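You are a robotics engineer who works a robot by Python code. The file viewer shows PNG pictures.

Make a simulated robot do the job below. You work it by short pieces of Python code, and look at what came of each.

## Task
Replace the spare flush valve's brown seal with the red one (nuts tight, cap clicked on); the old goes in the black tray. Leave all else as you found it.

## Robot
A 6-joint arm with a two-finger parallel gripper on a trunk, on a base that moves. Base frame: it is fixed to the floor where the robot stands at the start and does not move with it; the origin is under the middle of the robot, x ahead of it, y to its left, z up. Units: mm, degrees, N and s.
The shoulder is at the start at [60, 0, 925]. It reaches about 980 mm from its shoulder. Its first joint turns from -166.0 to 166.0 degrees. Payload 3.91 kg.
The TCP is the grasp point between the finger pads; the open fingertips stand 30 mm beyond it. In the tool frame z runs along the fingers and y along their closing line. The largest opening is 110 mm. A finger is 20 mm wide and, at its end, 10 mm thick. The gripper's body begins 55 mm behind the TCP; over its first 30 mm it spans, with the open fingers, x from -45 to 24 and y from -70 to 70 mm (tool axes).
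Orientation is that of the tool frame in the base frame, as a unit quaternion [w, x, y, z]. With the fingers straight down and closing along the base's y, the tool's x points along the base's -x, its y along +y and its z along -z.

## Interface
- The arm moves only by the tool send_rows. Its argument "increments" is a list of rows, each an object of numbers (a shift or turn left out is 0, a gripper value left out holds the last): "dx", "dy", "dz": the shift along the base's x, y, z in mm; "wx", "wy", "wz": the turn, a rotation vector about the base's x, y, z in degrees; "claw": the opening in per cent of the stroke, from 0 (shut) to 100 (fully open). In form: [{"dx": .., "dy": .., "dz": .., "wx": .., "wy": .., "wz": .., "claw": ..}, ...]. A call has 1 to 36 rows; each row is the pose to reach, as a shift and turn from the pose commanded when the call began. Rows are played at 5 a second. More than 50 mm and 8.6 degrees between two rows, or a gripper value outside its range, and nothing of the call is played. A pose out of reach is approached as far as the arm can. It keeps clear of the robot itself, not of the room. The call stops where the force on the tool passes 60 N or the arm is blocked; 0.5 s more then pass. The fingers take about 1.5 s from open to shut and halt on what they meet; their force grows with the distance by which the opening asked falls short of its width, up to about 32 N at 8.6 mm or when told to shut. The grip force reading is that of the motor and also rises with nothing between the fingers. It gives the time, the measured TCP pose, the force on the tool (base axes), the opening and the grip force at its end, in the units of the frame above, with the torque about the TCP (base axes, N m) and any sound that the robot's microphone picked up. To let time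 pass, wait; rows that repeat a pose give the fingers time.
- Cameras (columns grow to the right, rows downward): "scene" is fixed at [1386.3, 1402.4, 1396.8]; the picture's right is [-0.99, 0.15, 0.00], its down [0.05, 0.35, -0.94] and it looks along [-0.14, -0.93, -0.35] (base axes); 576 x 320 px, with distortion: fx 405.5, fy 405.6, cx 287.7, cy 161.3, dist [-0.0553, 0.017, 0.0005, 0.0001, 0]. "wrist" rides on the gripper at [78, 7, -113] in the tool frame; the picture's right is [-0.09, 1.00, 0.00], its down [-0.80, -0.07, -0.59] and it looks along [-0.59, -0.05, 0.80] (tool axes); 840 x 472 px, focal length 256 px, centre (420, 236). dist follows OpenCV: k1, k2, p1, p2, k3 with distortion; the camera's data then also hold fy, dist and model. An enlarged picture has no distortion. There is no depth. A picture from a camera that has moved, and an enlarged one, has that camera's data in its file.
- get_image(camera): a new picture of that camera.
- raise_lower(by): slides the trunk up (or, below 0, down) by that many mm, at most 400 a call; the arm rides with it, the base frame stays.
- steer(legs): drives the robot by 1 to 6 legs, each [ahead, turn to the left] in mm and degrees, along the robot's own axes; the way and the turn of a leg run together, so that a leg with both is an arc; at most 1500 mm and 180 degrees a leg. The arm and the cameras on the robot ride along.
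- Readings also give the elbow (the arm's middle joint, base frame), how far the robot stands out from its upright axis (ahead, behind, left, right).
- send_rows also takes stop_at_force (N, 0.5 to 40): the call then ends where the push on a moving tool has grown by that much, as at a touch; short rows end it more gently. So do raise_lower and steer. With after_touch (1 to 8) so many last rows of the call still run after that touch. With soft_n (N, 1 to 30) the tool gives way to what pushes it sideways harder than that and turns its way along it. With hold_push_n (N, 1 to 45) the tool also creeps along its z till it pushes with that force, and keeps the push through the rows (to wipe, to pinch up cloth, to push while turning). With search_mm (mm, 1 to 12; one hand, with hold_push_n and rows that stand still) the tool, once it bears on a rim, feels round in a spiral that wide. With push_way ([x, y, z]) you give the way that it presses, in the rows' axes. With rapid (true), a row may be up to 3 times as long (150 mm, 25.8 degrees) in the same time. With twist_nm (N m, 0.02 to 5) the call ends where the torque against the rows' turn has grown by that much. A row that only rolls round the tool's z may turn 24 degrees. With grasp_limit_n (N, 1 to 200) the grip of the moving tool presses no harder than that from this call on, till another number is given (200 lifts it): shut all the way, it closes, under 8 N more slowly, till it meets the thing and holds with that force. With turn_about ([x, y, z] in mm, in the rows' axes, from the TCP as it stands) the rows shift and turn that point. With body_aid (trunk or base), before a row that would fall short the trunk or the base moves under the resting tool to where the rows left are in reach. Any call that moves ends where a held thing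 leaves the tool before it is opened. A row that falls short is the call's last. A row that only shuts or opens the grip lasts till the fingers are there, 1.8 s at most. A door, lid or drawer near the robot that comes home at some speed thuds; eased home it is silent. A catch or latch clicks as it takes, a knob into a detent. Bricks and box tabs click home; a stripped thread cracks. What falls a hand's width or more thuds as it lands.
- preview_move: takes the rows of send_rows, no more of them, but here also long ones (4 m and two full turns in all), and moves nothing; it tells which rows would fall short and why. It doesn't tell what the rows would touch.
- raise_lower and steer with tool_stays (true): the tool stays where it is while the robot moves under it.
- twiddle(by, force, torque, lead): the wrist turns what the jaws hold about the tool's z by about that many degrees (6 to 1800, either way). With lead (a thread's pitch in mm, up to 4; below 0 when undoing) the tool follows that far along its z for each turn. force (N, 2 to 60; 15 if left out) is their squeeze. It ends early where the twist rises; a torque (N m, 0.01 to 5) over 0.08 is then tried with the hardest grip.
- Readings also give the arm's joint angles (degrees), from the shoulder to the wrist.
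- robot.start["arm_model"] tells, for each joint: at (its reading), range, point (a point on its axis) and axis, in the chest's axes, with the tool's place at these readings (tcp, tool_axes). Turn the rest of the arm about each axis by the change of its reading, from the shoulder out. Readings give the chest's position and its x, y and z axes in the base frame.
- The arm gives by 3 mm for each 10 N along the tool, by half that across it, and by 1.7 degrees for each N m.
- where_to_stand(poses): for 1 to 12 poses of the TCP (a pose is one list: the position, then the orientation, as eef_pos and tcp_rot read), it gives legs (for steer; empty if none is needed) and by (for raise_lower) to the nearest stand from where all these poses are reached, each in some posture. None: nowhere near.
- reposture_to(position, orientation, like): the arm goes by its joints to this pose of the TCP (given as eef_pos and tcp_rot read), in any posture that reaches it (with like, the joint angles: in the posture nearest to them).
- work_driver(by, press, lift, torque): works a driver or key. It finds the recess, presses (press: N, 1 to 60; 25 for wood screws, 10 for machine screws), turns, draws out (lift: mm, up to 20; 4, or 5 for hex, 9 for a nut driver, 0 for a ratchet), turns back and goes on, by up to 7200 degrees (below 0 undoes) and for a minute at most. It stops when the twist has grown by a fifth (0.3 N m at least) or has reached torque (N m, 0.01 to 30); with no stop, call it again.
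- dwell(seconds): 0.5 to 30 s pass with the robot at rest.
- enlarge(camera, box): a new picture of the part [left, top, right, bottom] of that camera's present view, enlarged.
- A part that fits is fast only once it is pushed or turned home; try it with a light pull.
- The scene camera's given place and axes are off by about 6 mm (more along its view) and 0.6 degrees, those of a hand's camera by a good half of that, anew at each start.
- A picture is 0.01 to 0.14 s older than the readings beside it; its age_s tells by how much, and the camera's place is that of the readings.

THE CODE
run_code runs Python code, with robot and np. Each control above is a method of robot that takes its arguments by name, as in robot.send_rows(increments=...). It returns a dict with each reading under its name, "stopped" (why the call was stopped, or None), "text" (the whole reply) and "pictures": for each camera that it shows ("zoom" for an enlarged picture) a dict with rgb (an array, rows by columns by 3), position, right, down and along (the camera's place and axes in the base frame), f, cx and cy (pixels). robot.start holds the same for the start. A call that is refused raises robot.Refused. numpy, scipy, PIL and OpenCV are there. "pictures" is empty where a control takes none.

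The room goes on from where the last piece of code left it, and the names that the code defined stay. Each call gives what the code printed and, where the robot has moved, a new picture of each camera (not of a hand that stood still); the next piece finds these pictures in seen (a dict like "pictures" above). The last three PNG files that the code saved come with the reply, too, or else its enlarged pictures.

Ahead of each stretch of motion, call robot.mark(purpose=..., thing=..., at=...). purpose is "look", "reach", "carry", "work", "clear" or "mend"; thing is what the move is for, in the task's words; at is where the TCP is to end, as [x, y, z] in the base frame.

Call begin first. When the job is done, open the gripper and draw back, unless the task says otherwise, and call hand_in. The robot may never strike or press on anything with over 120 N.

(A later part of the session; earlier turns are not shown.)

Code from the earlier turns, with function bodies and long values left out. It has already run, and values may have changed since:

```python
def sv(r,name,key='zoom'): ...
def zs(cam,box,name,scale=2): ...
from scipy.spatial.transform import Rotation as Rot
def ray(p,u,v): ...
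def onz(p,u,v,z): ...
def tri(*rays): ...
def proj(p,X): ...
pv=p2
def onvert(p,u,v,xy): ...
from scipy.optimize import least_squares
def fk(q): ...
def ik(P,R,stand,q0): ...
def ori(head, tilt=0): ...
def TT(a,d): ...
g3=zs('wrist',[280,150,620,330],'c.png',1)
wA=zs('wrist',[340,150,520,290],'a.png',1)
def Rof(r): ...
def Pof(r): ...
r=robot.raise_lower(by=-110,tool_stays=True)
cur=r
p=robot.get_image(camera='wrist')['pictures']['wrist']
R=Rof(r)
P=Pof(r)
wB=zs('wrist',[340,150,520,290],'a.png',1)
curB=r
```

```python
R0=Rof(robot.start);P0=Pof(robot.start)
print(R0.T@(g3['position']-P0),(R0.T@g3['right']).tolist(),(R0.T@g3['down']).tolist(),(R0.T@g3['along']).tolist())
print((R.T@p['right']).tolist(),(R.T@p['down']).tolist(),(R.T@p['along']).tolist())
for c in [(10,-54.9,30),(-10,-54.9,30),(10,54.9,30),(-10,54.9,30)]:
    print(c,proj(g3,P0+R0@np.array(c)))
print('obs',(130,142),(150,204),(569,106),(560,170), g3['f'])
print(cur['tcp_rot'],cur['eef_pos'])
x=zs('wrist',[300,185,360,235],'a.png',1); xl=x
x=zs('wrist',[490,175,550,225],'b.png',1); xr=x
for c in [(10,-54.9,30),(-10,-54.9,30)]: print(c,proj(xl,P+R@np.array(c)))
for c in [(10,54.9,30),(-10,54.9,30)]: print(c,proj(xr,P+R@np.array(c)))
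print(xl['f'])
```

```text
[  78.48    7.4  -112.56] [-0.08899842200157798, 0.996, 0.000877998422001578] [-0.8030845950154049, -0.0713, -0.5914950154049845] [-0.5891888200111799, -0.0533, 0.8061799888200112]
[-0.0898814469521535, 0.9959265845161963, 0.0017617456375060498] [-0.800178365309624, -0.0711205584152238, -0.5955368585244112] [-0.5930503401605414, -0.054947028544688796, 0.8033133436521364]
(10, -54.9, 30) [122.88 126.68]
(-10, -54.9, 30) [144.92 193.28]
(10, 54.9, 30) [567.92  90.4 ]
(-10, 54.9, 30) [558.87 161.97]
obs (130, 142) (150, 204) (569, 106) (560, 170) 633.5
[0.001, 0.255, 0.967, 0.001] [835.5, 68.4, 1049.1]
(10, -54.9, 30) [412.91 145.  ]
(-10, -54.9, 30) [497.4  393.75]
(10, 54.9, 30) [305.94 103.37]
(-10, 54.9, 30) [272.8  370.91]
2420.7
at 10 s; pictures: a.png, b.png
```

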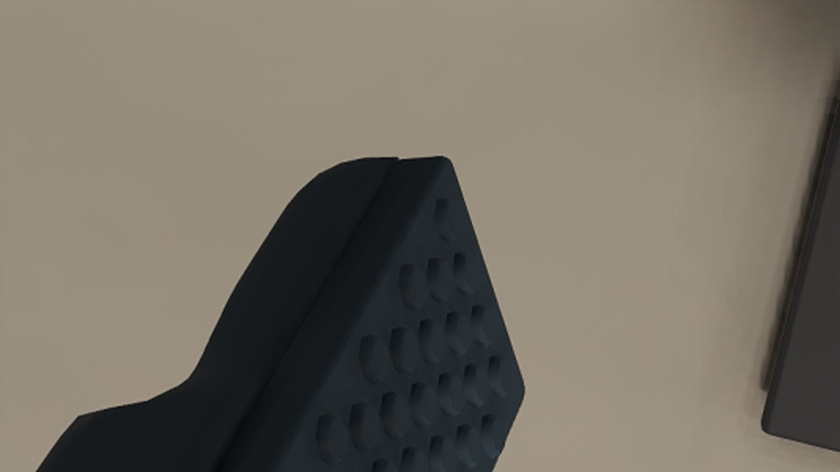

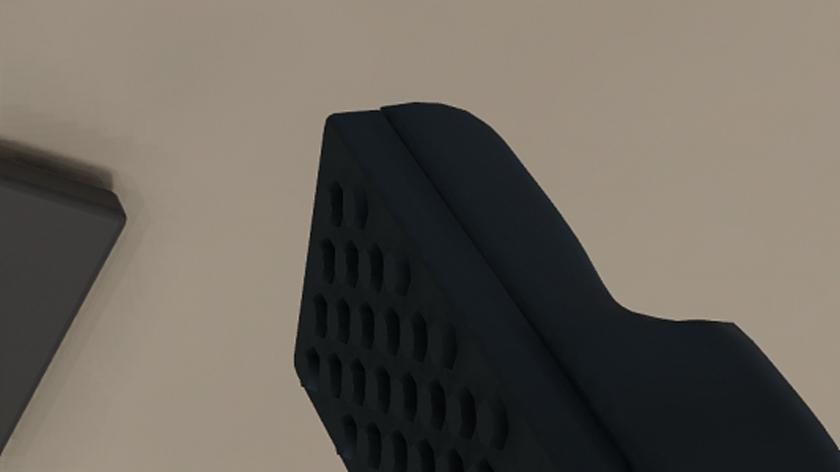

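```python
Rc0=np.stack([R.T@p['right'],R.T@p['down'],R.T@p['along']],1); u_,_,v_=np.linalg.svd(Rc0); Rc0=u_@v_
tc0=np.array([80,7.5,-112.3])
def camtool(x): return tc0+x[:3], Rot.from_rotvec(np.radians(x[3:6])).as_matrix()@Rc0
def pj_tool(x,pic,X):
    t,Rc=camtool(x); Y=Rc.T@(np.array(X,float)-t); return np.array([pic['cx']+pic['f']*Y[0]/Y[2],pic['cy']+pic['f']*Y[1]/Y[2]])
fobs=[(xl,(9.7,-54.9,30),(449,152)),(xl,(-9.7,-54.9,30),(526,393)),(xr,(9.7,54.9,30),(327,114)),(xr,(-9.7,54.9,30),(293,370))]
def res(x):
    o=[(pj_tool(x,a,X)-uv)/a['f']*165/0.2 for a,X,uv in fobs]
    return np.r_[np.concatenate(o),x[:3]/3,x[3:]/0.4]
s=least_squares(res,np.zeros(6)); CAL=s.x; print(camtool(CAL)[0],CAL,s.fun)
def fix(pic,rd):
    t,Rc=camtool(CAL);R=Rof(rd);q=dict(pic);q['position']=Pof(rd)+R@t;W=R@Rc
    q['right'],q['down'],q['along']=W[:,0],W[:,1],W[:,2];q['rd']=rd;return q
def wz(box,name,scale=1): return fix(zs('wrist',box,name,scale),cur)
wB=fix(wB,curB)
for n,a in [('b3',(259,48)),('b2',(618,161)),('b4',(205,272))]: print(n,onz(wB,*a,817))

# ---- motion helpers
cmdP=Pof(cur);cmdR=Rof(cur);claw_now=100.
def brief(r):
    print('stop:',r['stopped'],'| P',r['eef_pos'],'F',r['contact_force'],'M',r['moment'],'w',r['width'],'gf',r['gripper_force'],'q',r['joint angles'])
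    for l in r['text'].split('\n'):
        if not l.startswith(('time_s','eef_pos','tcp_rot','contact_force','moment','width','gripper_force','joint angles','elbow','trunk travel','robot x','stands out','chest')): print('   ',l)
def mkrows(wps,blend=True):
    # wps: (P,R or None,opening mm or None,step mm)
    rows=[];P0_,R0_,c0=cmdP.copy(),cmdR.copy(),claw_now
    for wp in wps:
        P1=np.array(wp[0],float) if wp[0] is not None else P0_
        R1=wp[1] if len(wp)>1 and wp[1] is not None else R0_
        c1=wp[2]/1.1 if len(wp)>2 and wp[2] is not None else c0
        st=wp[3] if len(wp)>3 else 35
        rv=Rot.from_matrix(R1@R0_.T).as_rotvec()
        n=max(1,int(np.ceil(np.linalg.norm(P1-P0_)/st-1e-6)),int(np.ceil(np.degrees(np.linalg.norm(rv))/8.0)))
        for k in range(1,n+1):
            t=k/n;Pk=P0_+(P1-P0_)*t;Rk=Rot.from_rotvec(rv*t).as_matrix()@R0_
            w=np.degrees(Rot.from_matrix(Rk@cmdR.T).as_rotvec());d=Pk-cmdP
            rows.append(dict(dx=d[0],dy=d[1],dz=d[2],wx=w[0],wy=w[1],wz=w[2],claw=float(np.clip(c0+(c1-c0)*t,0,100))))
        P0_,R0_,c0=P1,R1,c1
    return [{k:round(float(v),3) for k,v in r_.items()} for r_ in rows],P0_,R0_,c0
def go(*wps,**kw):
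    global cmdP,cmdR,claw_now,cur
    rows,P1,R1,c1=mkrows(wps)
    r=robot.send_rows(increments=rows,**kw);cur=r;claw_now=c1
    if r['stopped'] or 'hold_push_n' in kw or 'soft_n' in kw: cmdP,cmdR=Pof(r),Rof(r)
    else: cmdP,cmdR=P1,R1
    brief(r)
    print('    err P',Pof(r)-P1,'R',np.degrees(Rot.from_matrix(Rof(r)@R1.T).as_rotvec()))
    return r
def grip(mm,**kw):
    global claw_now,cur
    r=robot.send_rows(increments=[dict(claw=mm/1.1)],**kw);cur=r;claw_now=mm/1.1;brief(r);return r
def pv_(*wps):
    rows=mkrows(wps)[0];print(len(rows),robot.preview_move(increments=rows)['text'])
RT=ori(-142.3)
robot.mark(purpose='reach',thing='cap',at=[949,2,1060])
go(([880,42,1065],ori(177),85,20),([949,2,1062],RT,56,20))
```

```text
[  82.66    6.84 -112.73] [ 2.66 -0.66 -0.43 -0.02  0.12 -0.04] [-0.32  0.2   0.28 -0.27 -0.08 -0.22  0.12  0.25  0.89 -0.22 -0.14 -0.05  0.3  -0.11]
b3 [845.19  -2.54 817.  ]
b2 [976.67  96.03 817.  ]
b4 [917.32 -96.47 817.  ]
stop: None | P [948.5, 4.3, 1062.3] F [0.1, 0.1, -0.1] M [0.0, 0.0, 0.06] w 55.5 gf 0.0 q [0.9, 16.2, 0.0, 67.7, 0.3, 96.0, -68.4]
    joints allow a turn about the tool's z of: [240.0, -100.0]
    err P [-0.5  2.3  0.3] R [ 0.22 -0.29  0.22]
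at 13 s; pictures: scene, wrist
```

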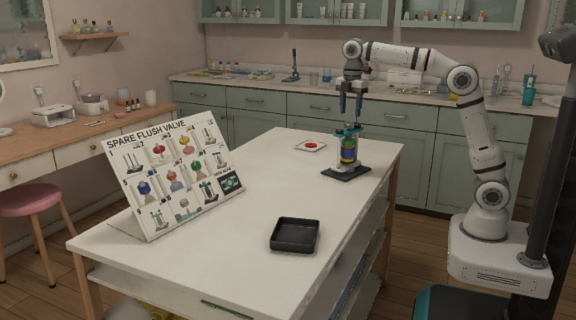

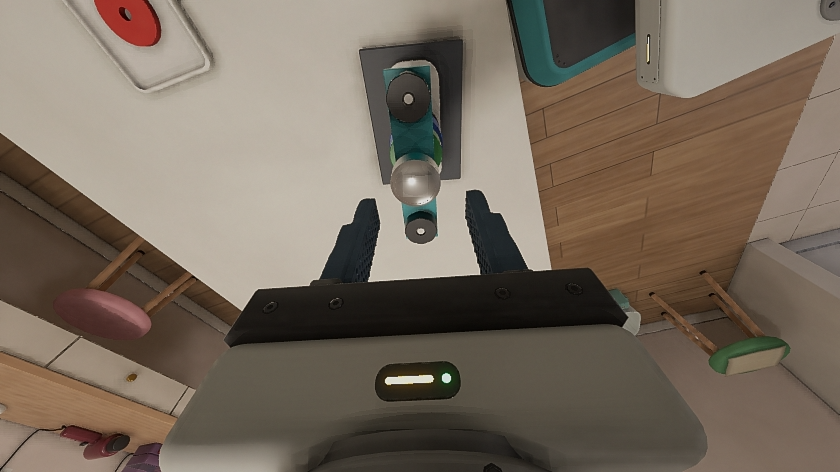

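```python
raw=robot.get_image(camera='wrist')['pictures']['wrist']
R=Rof(cur);P=Pof(cur);print(R.T@(raw['position']-P),(R.T@raw['right']).round(4).tolist(),(R.T@raw['down']).round(4).tolist(),(R.T@raw['along']).round(4).tolist())
print(cur['text'])
wC1=wz([340,25,490,135],'a.png');wC2=wz([345,145,505,255],'b.png')
sC=zs('scene',[322,100,382,148],'c.png')
```

```text
[  77.96    8.54 -111.2 ] [-0.0875, 0.9962, 0.0007] [-0.8012, -0.0701, -0.5943] [-0.5921, -0.0526, 0.8043]
time_s: 12.7
eef_pos: [948.5, 4.3, 1062.3]
tcp_rot: [0.003, -0.325, 0.946, 0.001]
contact_force: [0.1, 0.1, -0.1]
moment: [0.0, 0.0, 0.06]
width: 55.5
gripper_force: 0.0
joint angles: [0.9, 16.2, 0.0, 67.7, 0.3, 96.0, -68.4]
elbow: [636.9, 187.9, 1185.7]
joints allow a turn about the tool's z of: [240.0, -100.0]
trunk travel left (down, up): [-240.0, 370.0]
robot x, y, heading: [452.7, 292.0, -29.7]
stands out: [633.0, 260.0, 263.0, 263.0]
chest position: [454.4, 292.8, 814.9]
chest axes: [[0.8693, -0.4942, 0.0002], [0.4942, 0.8693, 0.0001], [-0.0002, 0.0, 1.0]]
at 13 s; pictures: a.png, b.png, c.png
```

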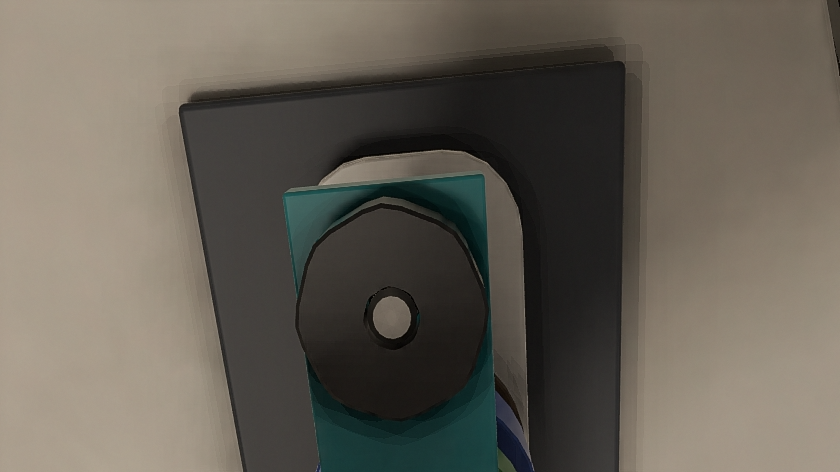

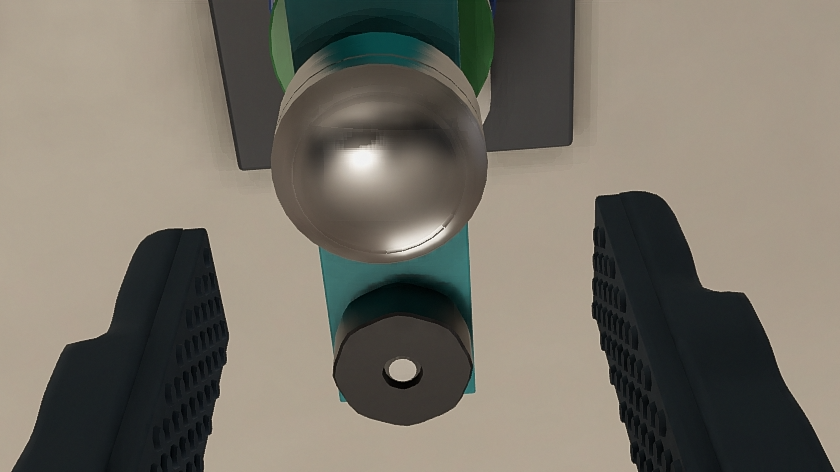

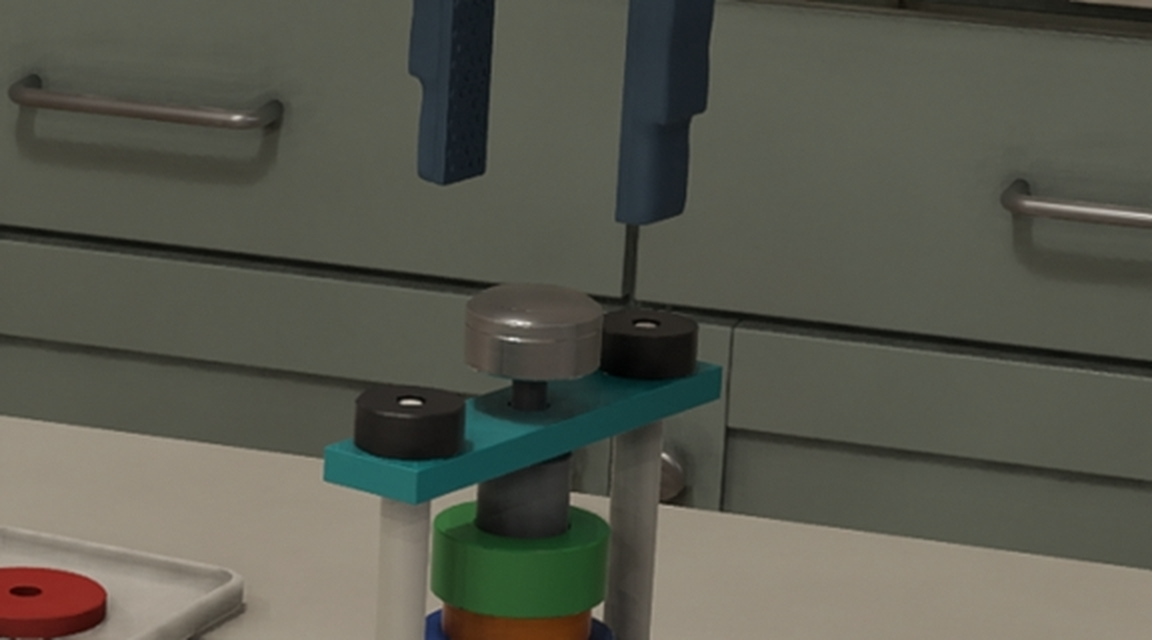

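```python
curC=cur;rawC=raw
R=Rof(cur);P=Pof(cur)
def tw(X,rd=None):
    rd=rd or cur; return Pof(rd)+Rof(rd)@np.array(X,float)
obs=[((-9.7,-27.75,30),(443,184)),((9.7,-27.75,30),(486,175)),((-9.7,27.75,30),(616,221))]
d=[np.array(uv)/2-proj(sC,tw(X)) for X,uv in obs];print(np.array(d),sC['f'])
SOFF=np.mean(d,0)/sC['f']
def sray(p,u,v,sc=2): return ray(p,u/sc-SOFF[0]*p['f'],v/sc-SOFF[1]*p['f'])
for c,uv in [((9.7,-27.75,30),(206,227)),((-9.7,-27.75,30),(229,338)),((9.7,27.75,30),(596,196)),((-9.7,27.75,30),(592,312))]:
    print(uv,pj_tool(CAL,wC2,c)); fobs.append((wC2,c,uv))
T={}
T['stud R']=tri(ray(wC1,391.5,317),sray(sC,646,325))
T['stud L']=tri(ray(wC2,402,370),sray(sC,410,402))
T['br R near']=tri(ray(wC1,484,176),sray(sC,721,366))
T['br R near2']=tri(ray(wC1,484,176),ray(wB,212,372))
T['br L near']=tri(ray(wC2,475,392),sray(sC,417,471))
T['br L far']=tri(ray(wC2,340,401),sray(sC,325,450))
T['plate R near']=tri(ray(wC1,624,63),ray(wB,259,48))
T['plate R near s']=tri(ray(wC1,624,63),sray(pv,804,479))
T['plate R far']=tri(ray(wC1,180,108),ray(wB,205,272))
T['plate L near']=tri(ray(wC2,572,145),ray(wB,618,161))
T['plate L near s']=tri(ray(wC2,572,145),sray(pv,556,594))
T['plate L far s']=tri(ray(wC2,240,170),sray(pv,318,516))
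for k,v in T.items(): print(k,v[0],np.round(v[1],1))
```

```text
[[  0.41 -10.51]
 [  1.17  -9.11]
 [  3.87  -9.25]] 2692.2
(206, 227) [207.77 226.44]
(229, 338) [231.64 337.28]
(596, 196) [591.88 195.75]
(592, 312) [590.   310.66]
stud R [906.7  -32.34 984.12] [0.5 0.5]
stud L [993.51  33.2  983.83] [0. 0.]
br R near [884.37 -29.85 971.67] [0.4 0.4]
br R near2 [884.18 -30.11 962.67] [1.1 1.1]
br L near [997.18  55.72 971.21] [0. 0.]
br L far [1016.45   31.09  970.71] [0.2 0.2]
plate R near [848.1   -4.45 809.11] [1.4 1.4]
plate R near s [848.62  -3.73 812.42] [0.9 0.9]
plate R far [919.98 -98.1  813.21] [1.2 1.2]
plate L near [981.15  96.6  812.26] [1.6 1.6]
plate L near s [981.94  97.52 813.07] [0.4 0.4]
plate L far s [1053.74    4.22  811.99] [0.8 0.8]
at 13 s; pictures: none, as the robot has not moved
```

```python
print('cap',onz(wC2,380,164,997))
VC=np.array([950.1,0.4]);UA=37.0
U=np.array([np.cos(np.radians(UA)),np.sin(np.radians(UA)),0]);V=np.array([U[1],-U[0],0]);Z=np.array([0,0,1.])
def VV(u,v,z): return np.r_[VC,0]+u*U+v*V+z*Z
RT=ori(UA-180)
# take the measured pose as the base of the next step
cmdP=Pof(cur);cmdR=Rof(cur)
go((VV(0,0,1035),RT,56,15),(VV(0,0,1011),RT,56,10))
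wD=wz([345,145,505,255],'a.png');sD=zs('scene',[322,100,382,148],'b.png')
raw=robot.get_image(camera='wrist')['pictures']['wrist']
R=Rof(cur);P=Pof(cur);print(R.T@(raw['position']-P))
```

```text
cap [950.46   0.75 997.  ]
stop: None | P [947.9, -0.5, 1008.9] F [-0.8, 0.2, 0.0] M [-0.01, 0.02, -0.01] w 55.5 gf 0.2 q [1.0, 15.6, 0.0, 76.4, -0.4, 88.1, -67.5]
    joints allow a turn about the tool's z of: [240.0, -100.0]
    err P [-2.2 -0.9 -2.1] R [-0.22  0.29 -0.17]
[  77.56    6.83 -113.61]
at 14 s; pictures: scene, wrist, a.png, b.png
```

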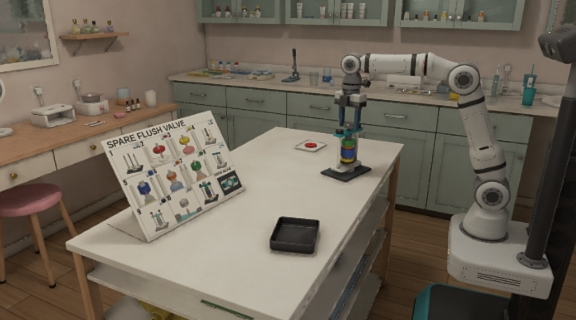

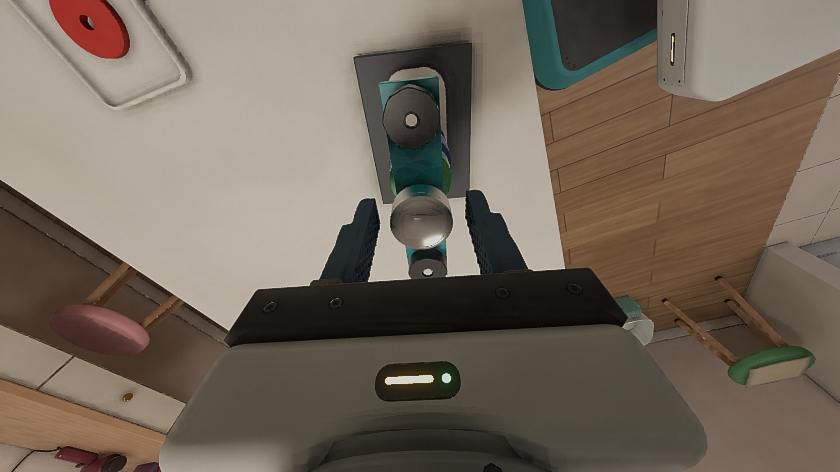

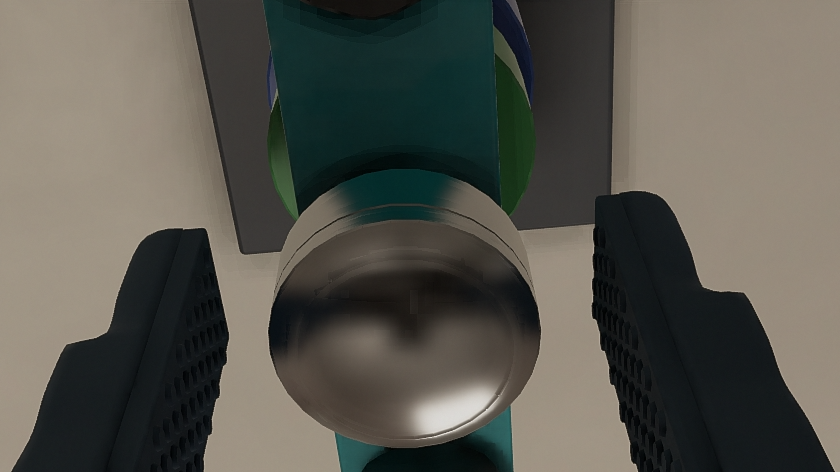

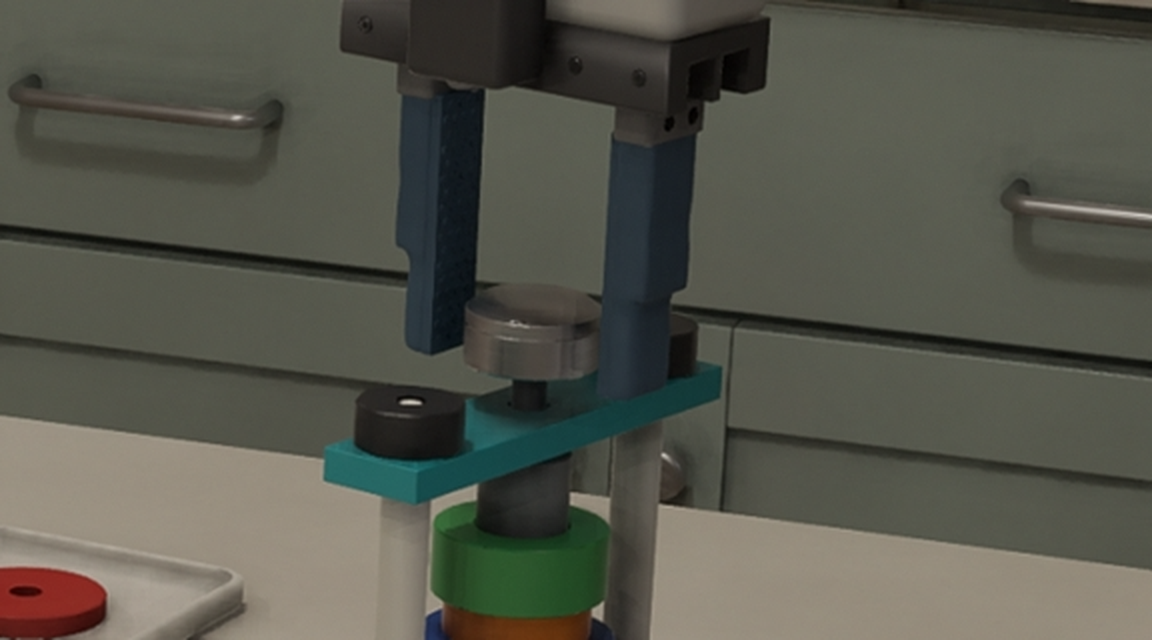

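```python
curD=cur;rawD=raw
wD1=wz([335,30,495,160],'a.png');wD2=wz([380,235,480,290],'b.png')
for k,v in T.items(): print(k,proj(wD1,v[0]),proj(wD,v[0]),proj(wD2,v[0]))
print(rawD['position']-rawC['position'],Pof(curD)-Pof(curC), wD['position']-wC1['position'])
```

```text
stud R [404.98 340.58] [359.24 -90.89] [ 259.15 -929.  ]
stud L [464.58 895.73] [429.68 565.21] [397.03 355.42]
br R near [504.98 183.59] [ 477.43 -276.43] [  490.51 -1292.22]
br R near2 [500.82 175.1 ] [ 472.51 -286.47] [  480.88 -1311.86]
br L near [537.82 903.05] [516.24 573.87] [566.49 372.36]
br L far [402.07 911.86] [355.8  584.28] [252.41 392.74]
plate R near [625.39  47.95] [ 619.73 -436.74] [  769.09 -1606.04]
plate R near s [628.27  51.6 ] [ 623.14 -432.42] [  775.76 -1597.59]
plate R far [192.06 102.26] [ 107.6  -372.55] [ -233.48 -1480.37]
plate L near [616.83 608.4 ] [609.61 225.64] [ 749.28 -309.35]
plate L near s [617.81 612.21] [610.77 230.13] [ 751.56 -300.54]
plate L far s [305.38 638.84] [241.53 261.6 ] [  28.7  -238.93]
[  1.1  -3.8 -50. ] [ -0.6  -4.8 -53.4] [ -0.31  -2.61 -52.35]
at 14 s; pictures: a.png, b.png
```

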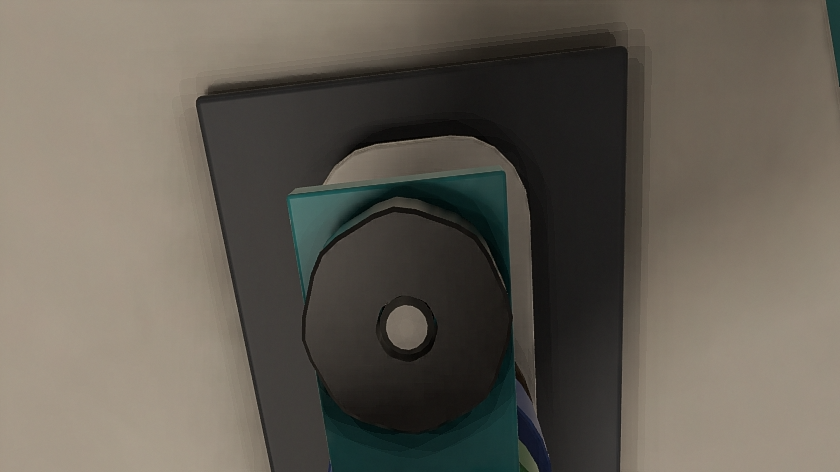

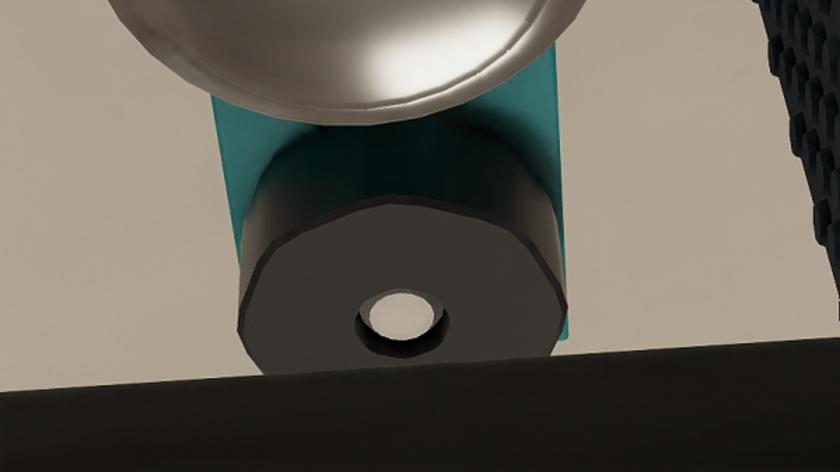

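```python
def onray(p,uv,X):
    o,d=ray(p,*uv); return o+d*((X-o)@d)
M={'sR':onray(wC1,(391.5,317),T['stud R'][0]),'sL':onray(wC2,(402,370),T['stud L'][0]),
 'bRn':onray(wC1,(484,176),T['br R near'][0]),'bRf':onz(wC1,285,194,971.2),'bLn':onray(wC2,(475,392),T['br L near'][0]),'bLf':onray(wC2,(340,401),T['br L far'][0]),
 'pRn':onz(wC1,624,63,812.5),'pRf':onz(wC1,180,108,812.5),'pLn':onz(wC2,572,145,812.5),'pLf':onz(wC2,240,170,812.5)}
for k in M: print(k,M[k])
def pnp(obs,rd,rotw=0.3):
    # returns true TCP pose (P,R)
    P,R=Pof(rd),Rof(rd)
    def f(x):
        Rr=Rot.from_rotvec(np.radians(x[3:])).as_matrix()@R;Pp=P+x[:3]
        o=[(pj_tool(CAL,a,Rr.T@(X-Pp))-uv)/a['f']*1000/1.0 for a,X,uv in obs]
        return np.r_[np.concatenate(o),x[:3]/3,x[3:]/rotw]
    s=least_squares(f,np.zeros(6));print('pnp corr',s.x,'res',s.fun[:-6].round(1))
    return P+s.x[:3],Rot.from_rotvec(np.radians(s.x[3:])).as_matrix()@R
PD,RD=pnp([(wD1,M['sR'],(406.5,327)),(wD1,M['bRn'],(504.5,172)),(wD1,M['bRf'],(288,197)),(wD1,M['pRn'],(626,48)),(wD1,M['pRf'],(197,101)),(wD,M['pLf'],(242,254)),(wD2,M['sL'],(401.5,316)),(wD2,M['bLn'],(568,338))],curD)
print('true shift',PD-Pof(curC),np.degrees(Rot.from_matrix(RD@Rof(curC).T).as_rotvec()))
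print('commanded',VV(0,0,1011)-Pof(curC),np.degrees(Rot.from_matrix(RT@Rof(curC).T).as_rotvec()))
print('eef',Pof(curD)-Pof(curC),np.degrees(Rot.from_matrix(Rof(curD)@Rof(curC).T).as_rotvec()))
def Rcam(p): 
    u,_,v=np.linalg.svd(np.stack([p['right'],p['down'],p['along']],1));return u@v
print('cam',rawD['position']-rawC['position'],np.degrees(Rot.from_matrix(Rcam(rawD)@Rcam(rawC).T).as_rotvec()))
print('true cam',PD+RD@camtool(CAL)[0]-wC1['position'])
```

```text
sR [907.17 -32.51 984.19]
sL [993.5   33.21 983.83]
bRn [884.79 -30.   971.68]
bRf [903.51 -54.67 971.2 ]
bLn [997.21  55.71 971.22]
bLf [1016.64   31.01  970.81]
pRn [849.48  -4.03 812.5 ]
pRf [921.07 -97.52 812.5 ]
pLn [982.46  97.63 812.5 ]
pLf [1054.32    3.9   812.5 ]
pnp corr [ 1.33  0.33  3.52 -0.01 -0.04  0.  ] res [-0.7  0.2  0.1  0.5  0.6 -0.8 -0.1 -0.1 -0.1  0.1  0.2 -0.  -0.1  0.4  0.2 -0.3]
true shift [  0.73  -4.47 -49.88] [-0.45  0.54 -1.09]
commanded [  1.6  -3.9 -51.3] [-0.22  0.29 -0.92]
eef [ -0.6  -4.8 -53.4] [-0.44  0.58 -1.09]
cam [  1.1  -3.8 -50. ] [-0.38  0.55 -1.05]
true cam [  0.95  -2.27 -48.87]
at 14 s; pictures: none, as the robot has not moved
```

```python
VC=(M['sR'][:2]+M['sL'][:2])/2;print(VC,np.degrees(np.arctan2(*(M['sL']-M['sR'])[1::-1])),np.linalg.norm(M['sL']-M['sR']))
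grip(0)
robot.mark(purpose='work',thing='cap',at=[950,0,1035])
capgrip=cmdP.copy()
go((cmdP+[0,0,24],None,None,4),stop_at_force=30)
a=zs('scene',[312,105,392,185],'a.png')
```

```text
[950.33   0.35] 37.27956332803114 108.4960212754385
stop: None | P [948.3, -0.7, 1008.7] F [-0.2, -0.4, 0.3] M [-0.03, 0.0, 0.01] w 37.1 gf 31.7 q [1.0, 15.7, 0.0, 76.3, -0.4, 88.1, -67.5]
    mean force: [-0.09, 0.06, 0.61]
    joints allow a turn about the tool's z of: [240.0, -100.0]
stop: None | P [948.9, -1.5, 1034.1] F [-0.2, -0.1, -1.0] M [0.01, 0.0, -0.01] w 37.1 gf 31.7 q [1.0, 16.1, 0.0, 72.0, -0.4, 92.0, -67.5]
    joints allow a turn about the tool's z of: [240.0, -100.0]
    heard: pop
    err P [-1.2 -1.9 -0.9] R [-0.22  0.29 -0.17]
at 17 s; pictures: scene, wrist, a.png
```

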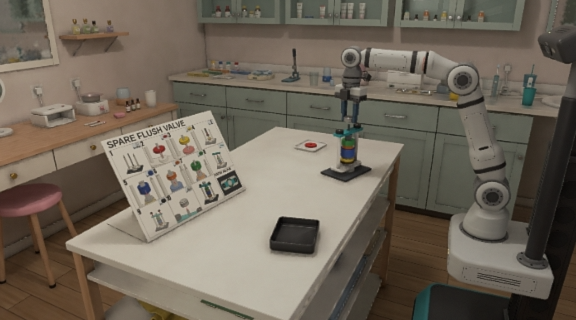

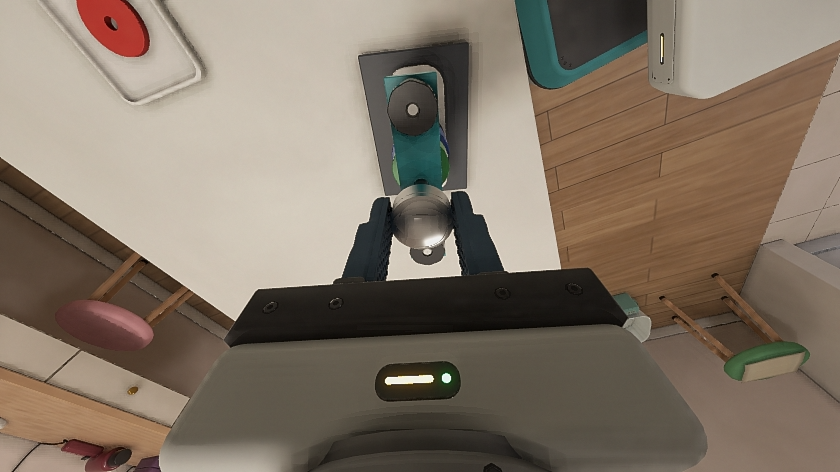

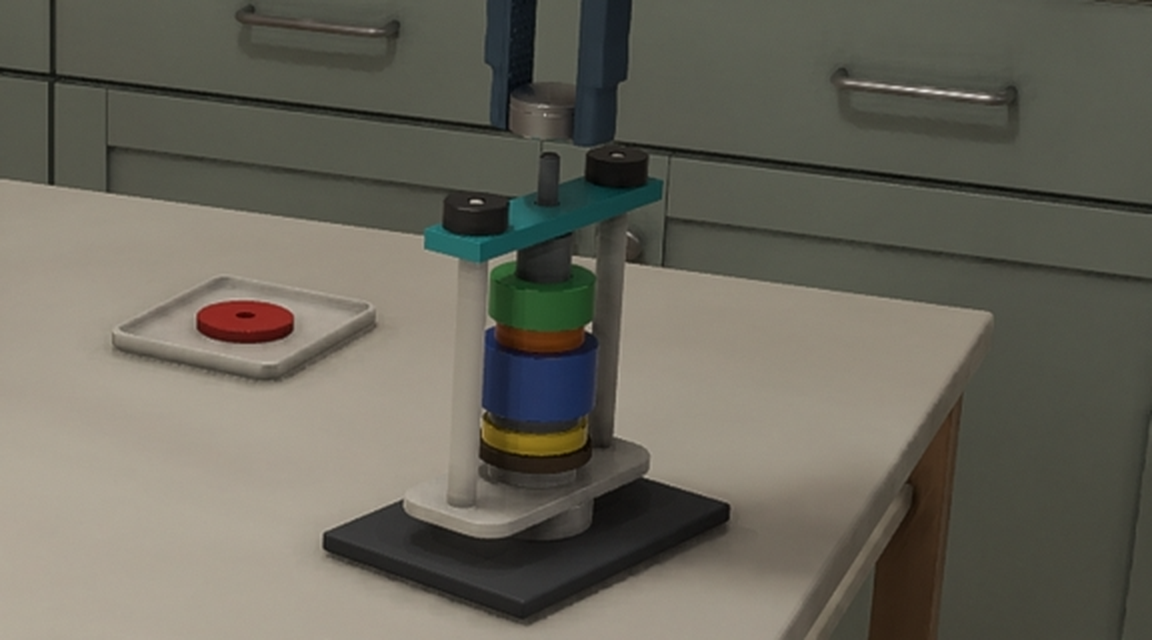

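```python
capheld=wz([345,145,505,255],'a.png');sE=zs('scene',[330,108,375,138],'b.png');curE=cur
from scipy.interpolate import BSpline
def flow(pts,R1=None,open_mm=None,vmax=38,rspan=(0,1),cspan=(0,1),endstep=8):
    # smooth curve from the commanded pose through control points; gives waypoints for go()
    C=np.array([cmdP]+[np.array(p,float) for p in pts]);k=min(2,len(C)-1)
    kn=np.r_[[0]*k,np.linspace(0,1,len(C)-k+1),[1]*k];cv=BSpline(kn,C,k)(np.linspace(0,1,600))
    s=np.r_[0,np.cumsum(np.linalg.norm(np.diff(cv,axis=0),axis=1))];L=s[-1]
    R1=cmdR if R1 is None else R1;rv=Rot.from_matrix(R1@cmdR.T).as_rotvec();ang=np.degrees(np.linalg.norm(rv))
    vm=min(vmax,7.7*L*(rspan[1]-rspan[0])/max(ang,1e-6))
    v=np.minimum(vm,np.minimum(np.sqrt(10**2+2*14*s),np.sqrt(endstep**2+2*9*(L-s))))
    tt=np.r_[0,np.cumsum(np.diff(s)/((v[1:]+v[:-1])/2))];n=int(np.ceil(tt[-1]))
    out=[];c0=claw_now*1.1;c1=c0 if open_mm is None else open_mm
    for t in np.linspace(0,tt[-1],n+1)[1:]:
        si=np.interp(t,tt,s);Pk=np.array([np.interp(si,s,cv[:,j]) for j in range(3)])
        fr=np.clip((si/L-rspan[0])/(rspan[1]-rspan[0]),0,1);fc=np.clip((si/L-cspan[0])/(cspan[1]-cspan[0]),0,1)
        out.append((Pk,Rot.from_rotvec(rv*fr).as_matrix()@cmdR,c0+(c1-c0)*fc,50))
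    return out
def go(*wps,**kw):
    global cmdP,cmdR,claw_now,cur
    rows,P1,R1,c1=mkrows(wps)
    r=robot.send_rows(increments=rows,**kw);cur=r;claw_now=c1
    if r['stopped'] or 'hold_push_n' in kw: 
        cmdP=np.r_[P1[:2],Pof(r)[2]];cmdR=R1
        if np.linalg.norm(Pof(r)[:2]-P1[:2])>4.5: cmdP=Pof(r);print('   rebased xy')
        if np.degrees(Rot.from_matrix(Rof(r)@R1.T).magnitude())>1: cmdR=Rof(r);print('   rebased R')
    else: cmdP,cmdR=P1,R1
    brief(r)
    print('    rows',len(rows),'err P',Pof(r)-P1,'R',np.degrees(Rot.from_matrix(Rof(r)@R1.T).as_rotvec()))
    return r
# the command chain was re-based on a tilted reading at the hover; undo that
cmdR=Rot.from_rotvec(np.radians([-0.22,0.29,-0.22])).as_matrix()@cmdR
cmdP=cmdP+[-0.5,-0.5,0.7]
UA=37.3;U=np.array([np.cos(np.radians(UA)),np.sin(np.radians(UA)),0]);V=np.array([U[1],-U[0],0]);RT=ori(UA-180)
SP={'cap':(-150,150),'nutR':(-210,150),'nutL':(-270,150),'bridge':(-235,80),'tube':(-150,15),'yellow':(160,10)}
u,v=SP['cap']
robot.mark(purpose='carry',thing='cap',at=VV(u,v,835).round().tolist())
go(*flow([VV(-40,60,1045),VV(u,v,990),VV(u,v,843)],RT))
go((VV(u,v,826),None,None,2),stop_at_force=3)
```

```text
stop: None | P [922.0, -208.6, 840.9] F [-0.3, 0.0, 0.5] M [-0.02, 0.03, 0.01] w 37.1 gf 32.0 q [19.1, 35.6, 0.0, 71.6, 0.1, 72.7, -85.6]
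    joints allow a turn about the tool's z of: [250.0, -80.0]
    rows 12 err P [ 0.09  1.27 -2.1 ] R [-0.07 -0.15 -0.32]
stop: stopped in row 8: the force on the tool changed by as much as was asked; the commanded pose now lies on the row's line, as far along as the tool got | P [921.7, -209.8, 830.1] F [0.9, 0.2, 1.0] M [0.01, 0.0, 0.01] w 37.1 gf 31.5 q [19.1, 36.1, 0.0, 72.3, 0.0, 71.4, -85.7]
    joints allow a turn about the tool's z of: [250.0, -80.0]
    stopped in row 8: the force on the tool changed by as much as was asked; the commanded pose now lies on the row's line, as far along as the tool got
    rows 9 err P [-0.21  0.07  4.1 ] R [-0.04 -0.25 -0.32]
at 22 s; pictures: scene, wrist, a.png, b.png
```

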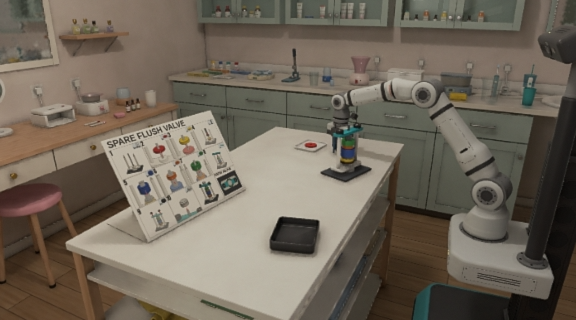

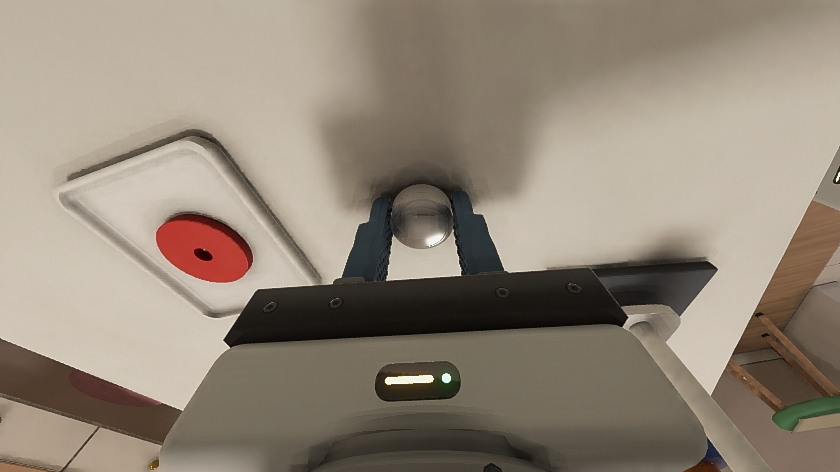

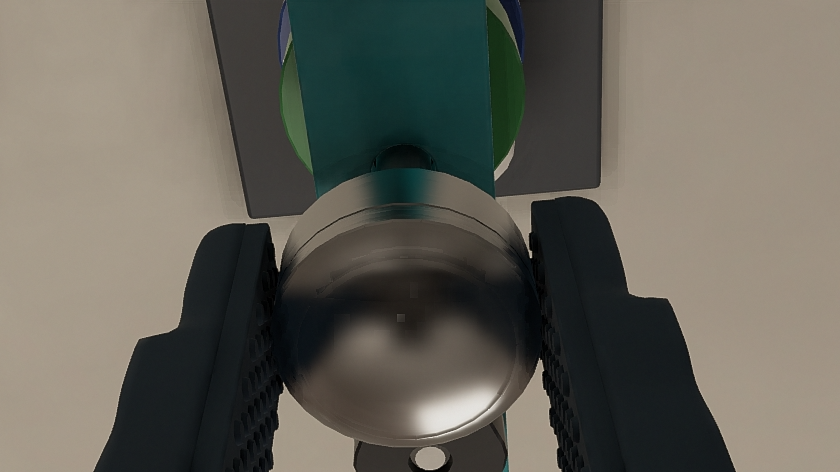

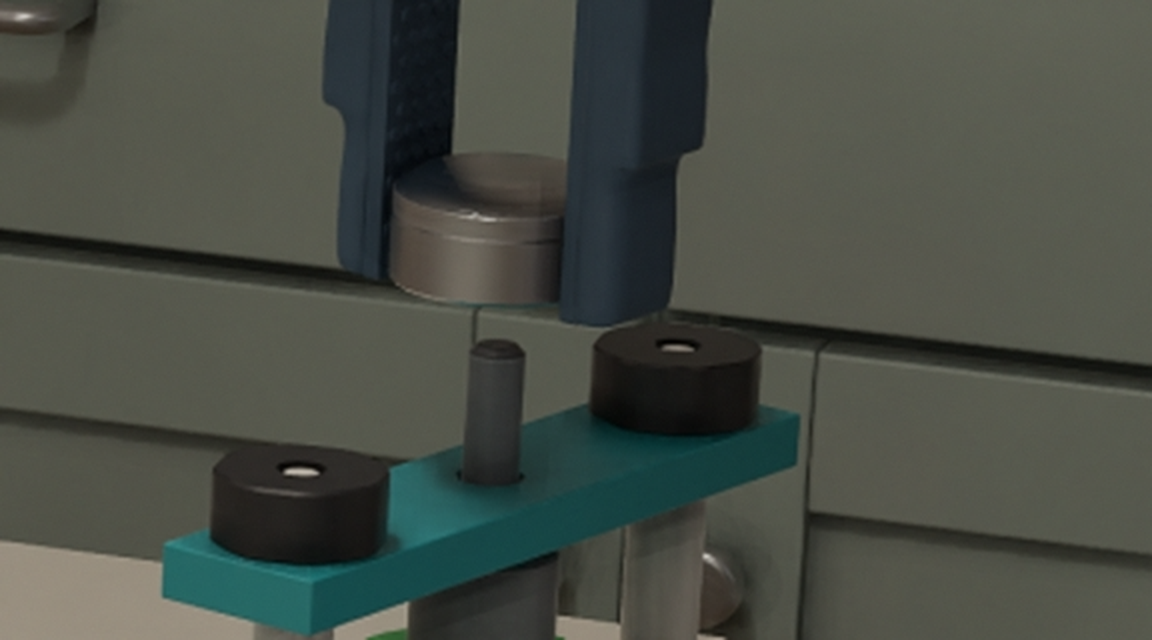

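```python
wF=wz([40,110,340,330],'c.png');curF=cur
print('red',onz(wF,*proj(wF,onz(fix(seen['wrist'],cur),203,254,811)),811))
cmdP[2]=831.3
capP=cmdP.copy()
robot.mark(purpose='clear',thing='cap',at=VV(-150,150,870).round().tolist())
grip(48)
robot.mark(purpose='reach',thing='right nut',at=VV(-54.2,0,1003).round().tolist())
go(*flow([VV(-150,150,990),VV(-70,40,1055),VV(-54.2,0,1030)],RT,44,cspan=(.3,1)))
wG1=wz([345,145,505,255],'a.png');sG=zs('scene',[330,108,375,138],'b.png');curG=cur
```

```text
red [1025.41 -319.52  811.  ]
stop: None | P [921.8, -209.9, 830.1] F [-0.5, -1.1, 0.8] M [0.04, 0.03, 0.02] w 47.8 gf 0.1 q [19.1, 36.1, 0.0, 72.2, 0.0, 71.5, -86.2]
    mean force: [0.5, -0.1, 1.3]
    joints allow a turn about the tool's z of: [250.0, -80.0]
stop: None | P [908.0, -33.2, 1028.2] F [0.0, 0.3, 0.0] M [-0.01, 0.0, -0.01] w 44.4 gf 0.6 q [6.9, 13.3, 0.0, 76.7, 0.0, 90.0, -73.9]
    joints allow a turn about the tool's z of: [240.0, -90.0]
    rows 11 err P [ 0.78 -0.7  -1.8 ] R [-0.04  0.11  0.04]
at 26 s; pictures: scene, wrist, c.png, a.png, b.png
```

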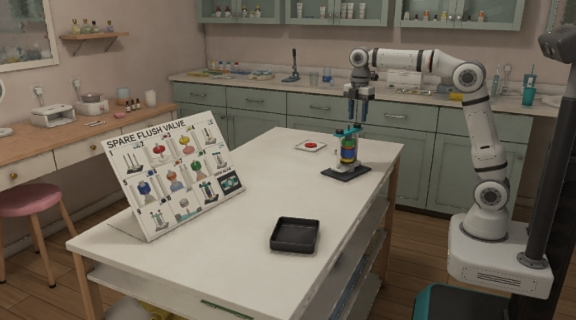

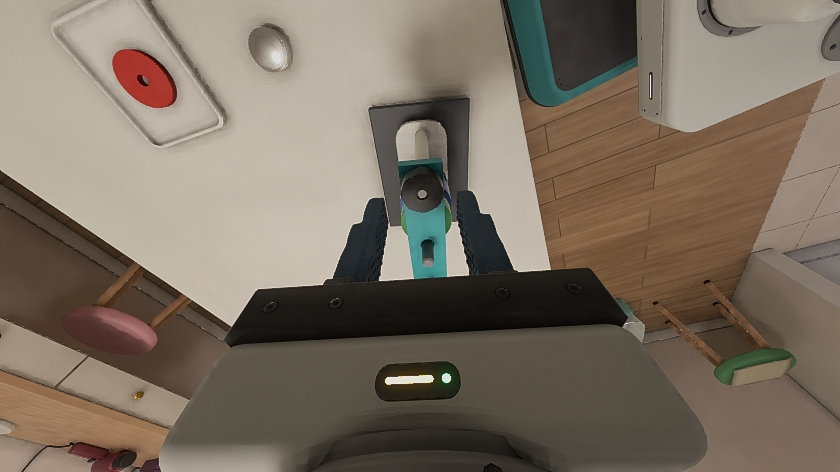

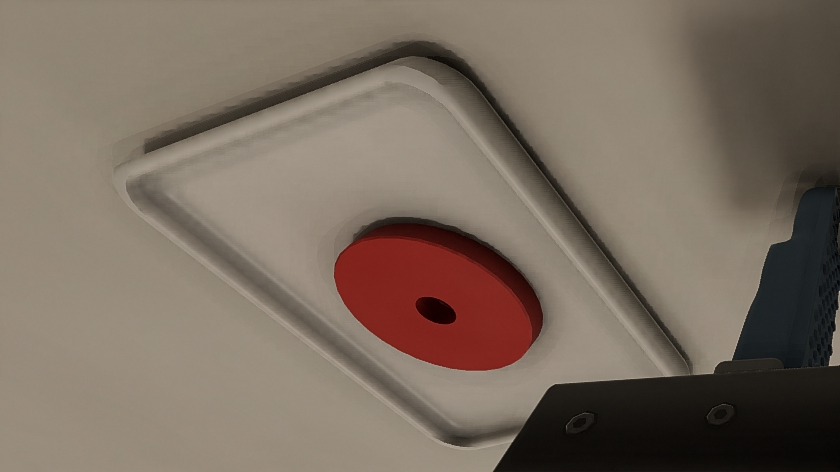

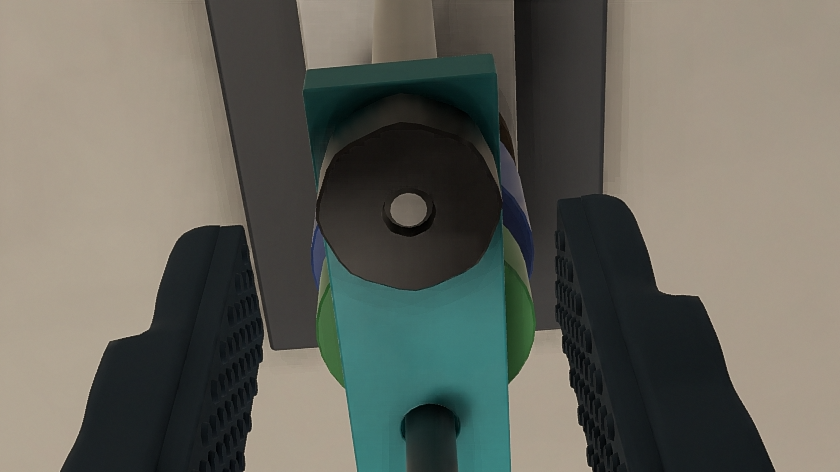

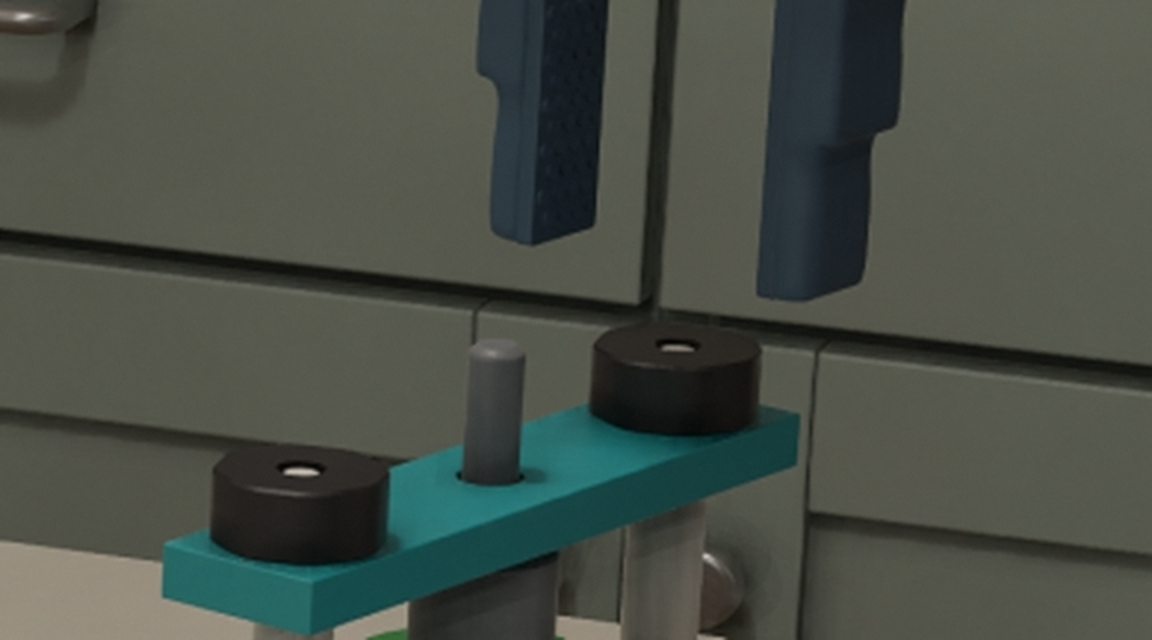

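```python
def scene_off(sp,obs,rd,sc=2):
    d=[np.array(uv)/sc-proj(sp,tw(X,rd)) for X,uv in obs];print('scene off',np.round(d,1).tolist());return np.mean(d,0)
def rel(wp,wuv,sp,suv,off,rd,sc=2):
    X,e=tri(ray(wp,*wuv),ray(sp,suv[0]/sc-off[0],suv[1]/sc-off[1]));Xt=Rof(rd).T@(X-Pof(rd));print('tool',Xt,'world',X,'miss',np.round(e,2));return Xt
h=44.4/2
off=scene_off(sG,[((-9.7,-h,30),(531,245)),((9.7,-h,30),(595,226)),((-9.7,h,30),(757,294))],cur)
Xt=rel(wG1,(408.5,209.5),sG,(677,349),off,cur)
wG2=wz([350,85,490,165],'a.png')
for c,uv in [((9.7,-h,30),(243,224)),((9.7,h,30),(558,198))]: print(uv,pj_tool(CAL,wG1,c))
PG,RG=pnp([(wG1,M['sR'],(408.5,209.5)),(wG1,M['bRn'],(497,72)),(wG1,M['bRf'],(303,90)),(wG1,M['pLf'],(270,350))],cur)
print(PG,cmdP, RG.T@(M['sR']-PG))
```

```text
scene off [[-0.6, -22.0], [-0.4, -21.4], [9.0, -20.1]]
tool [ 1.48  1.07 46.61] world [906.08 -33.28 981.59] miss [0.19 0.19]
(243, 224) [245.53 223.42]
(558, 198) [552.81 198.87]
pnp corr [ 1.66  1.09  0.8   0.26  0.06 -0.1 ] res [-0.   0.3 -0.2  0.8  0.1 -1.2  0.2  0.1]
[ 909.66  -32.11 1029.  ] [ 907.22  -32.5  1030.  ] [ 2.22  0.97 44.82]
at 26 s; pictures: a.png
```

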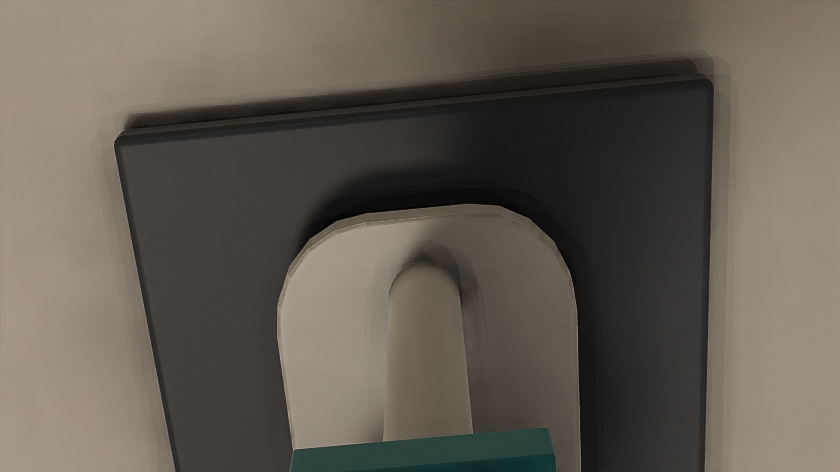

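```python
wG1=wz([345,145,505,255],'a.png');sG=zs('scene',[330,108,375,138],'b.png')
```

```text
at 26 s; pictures: a.png, b.png
```

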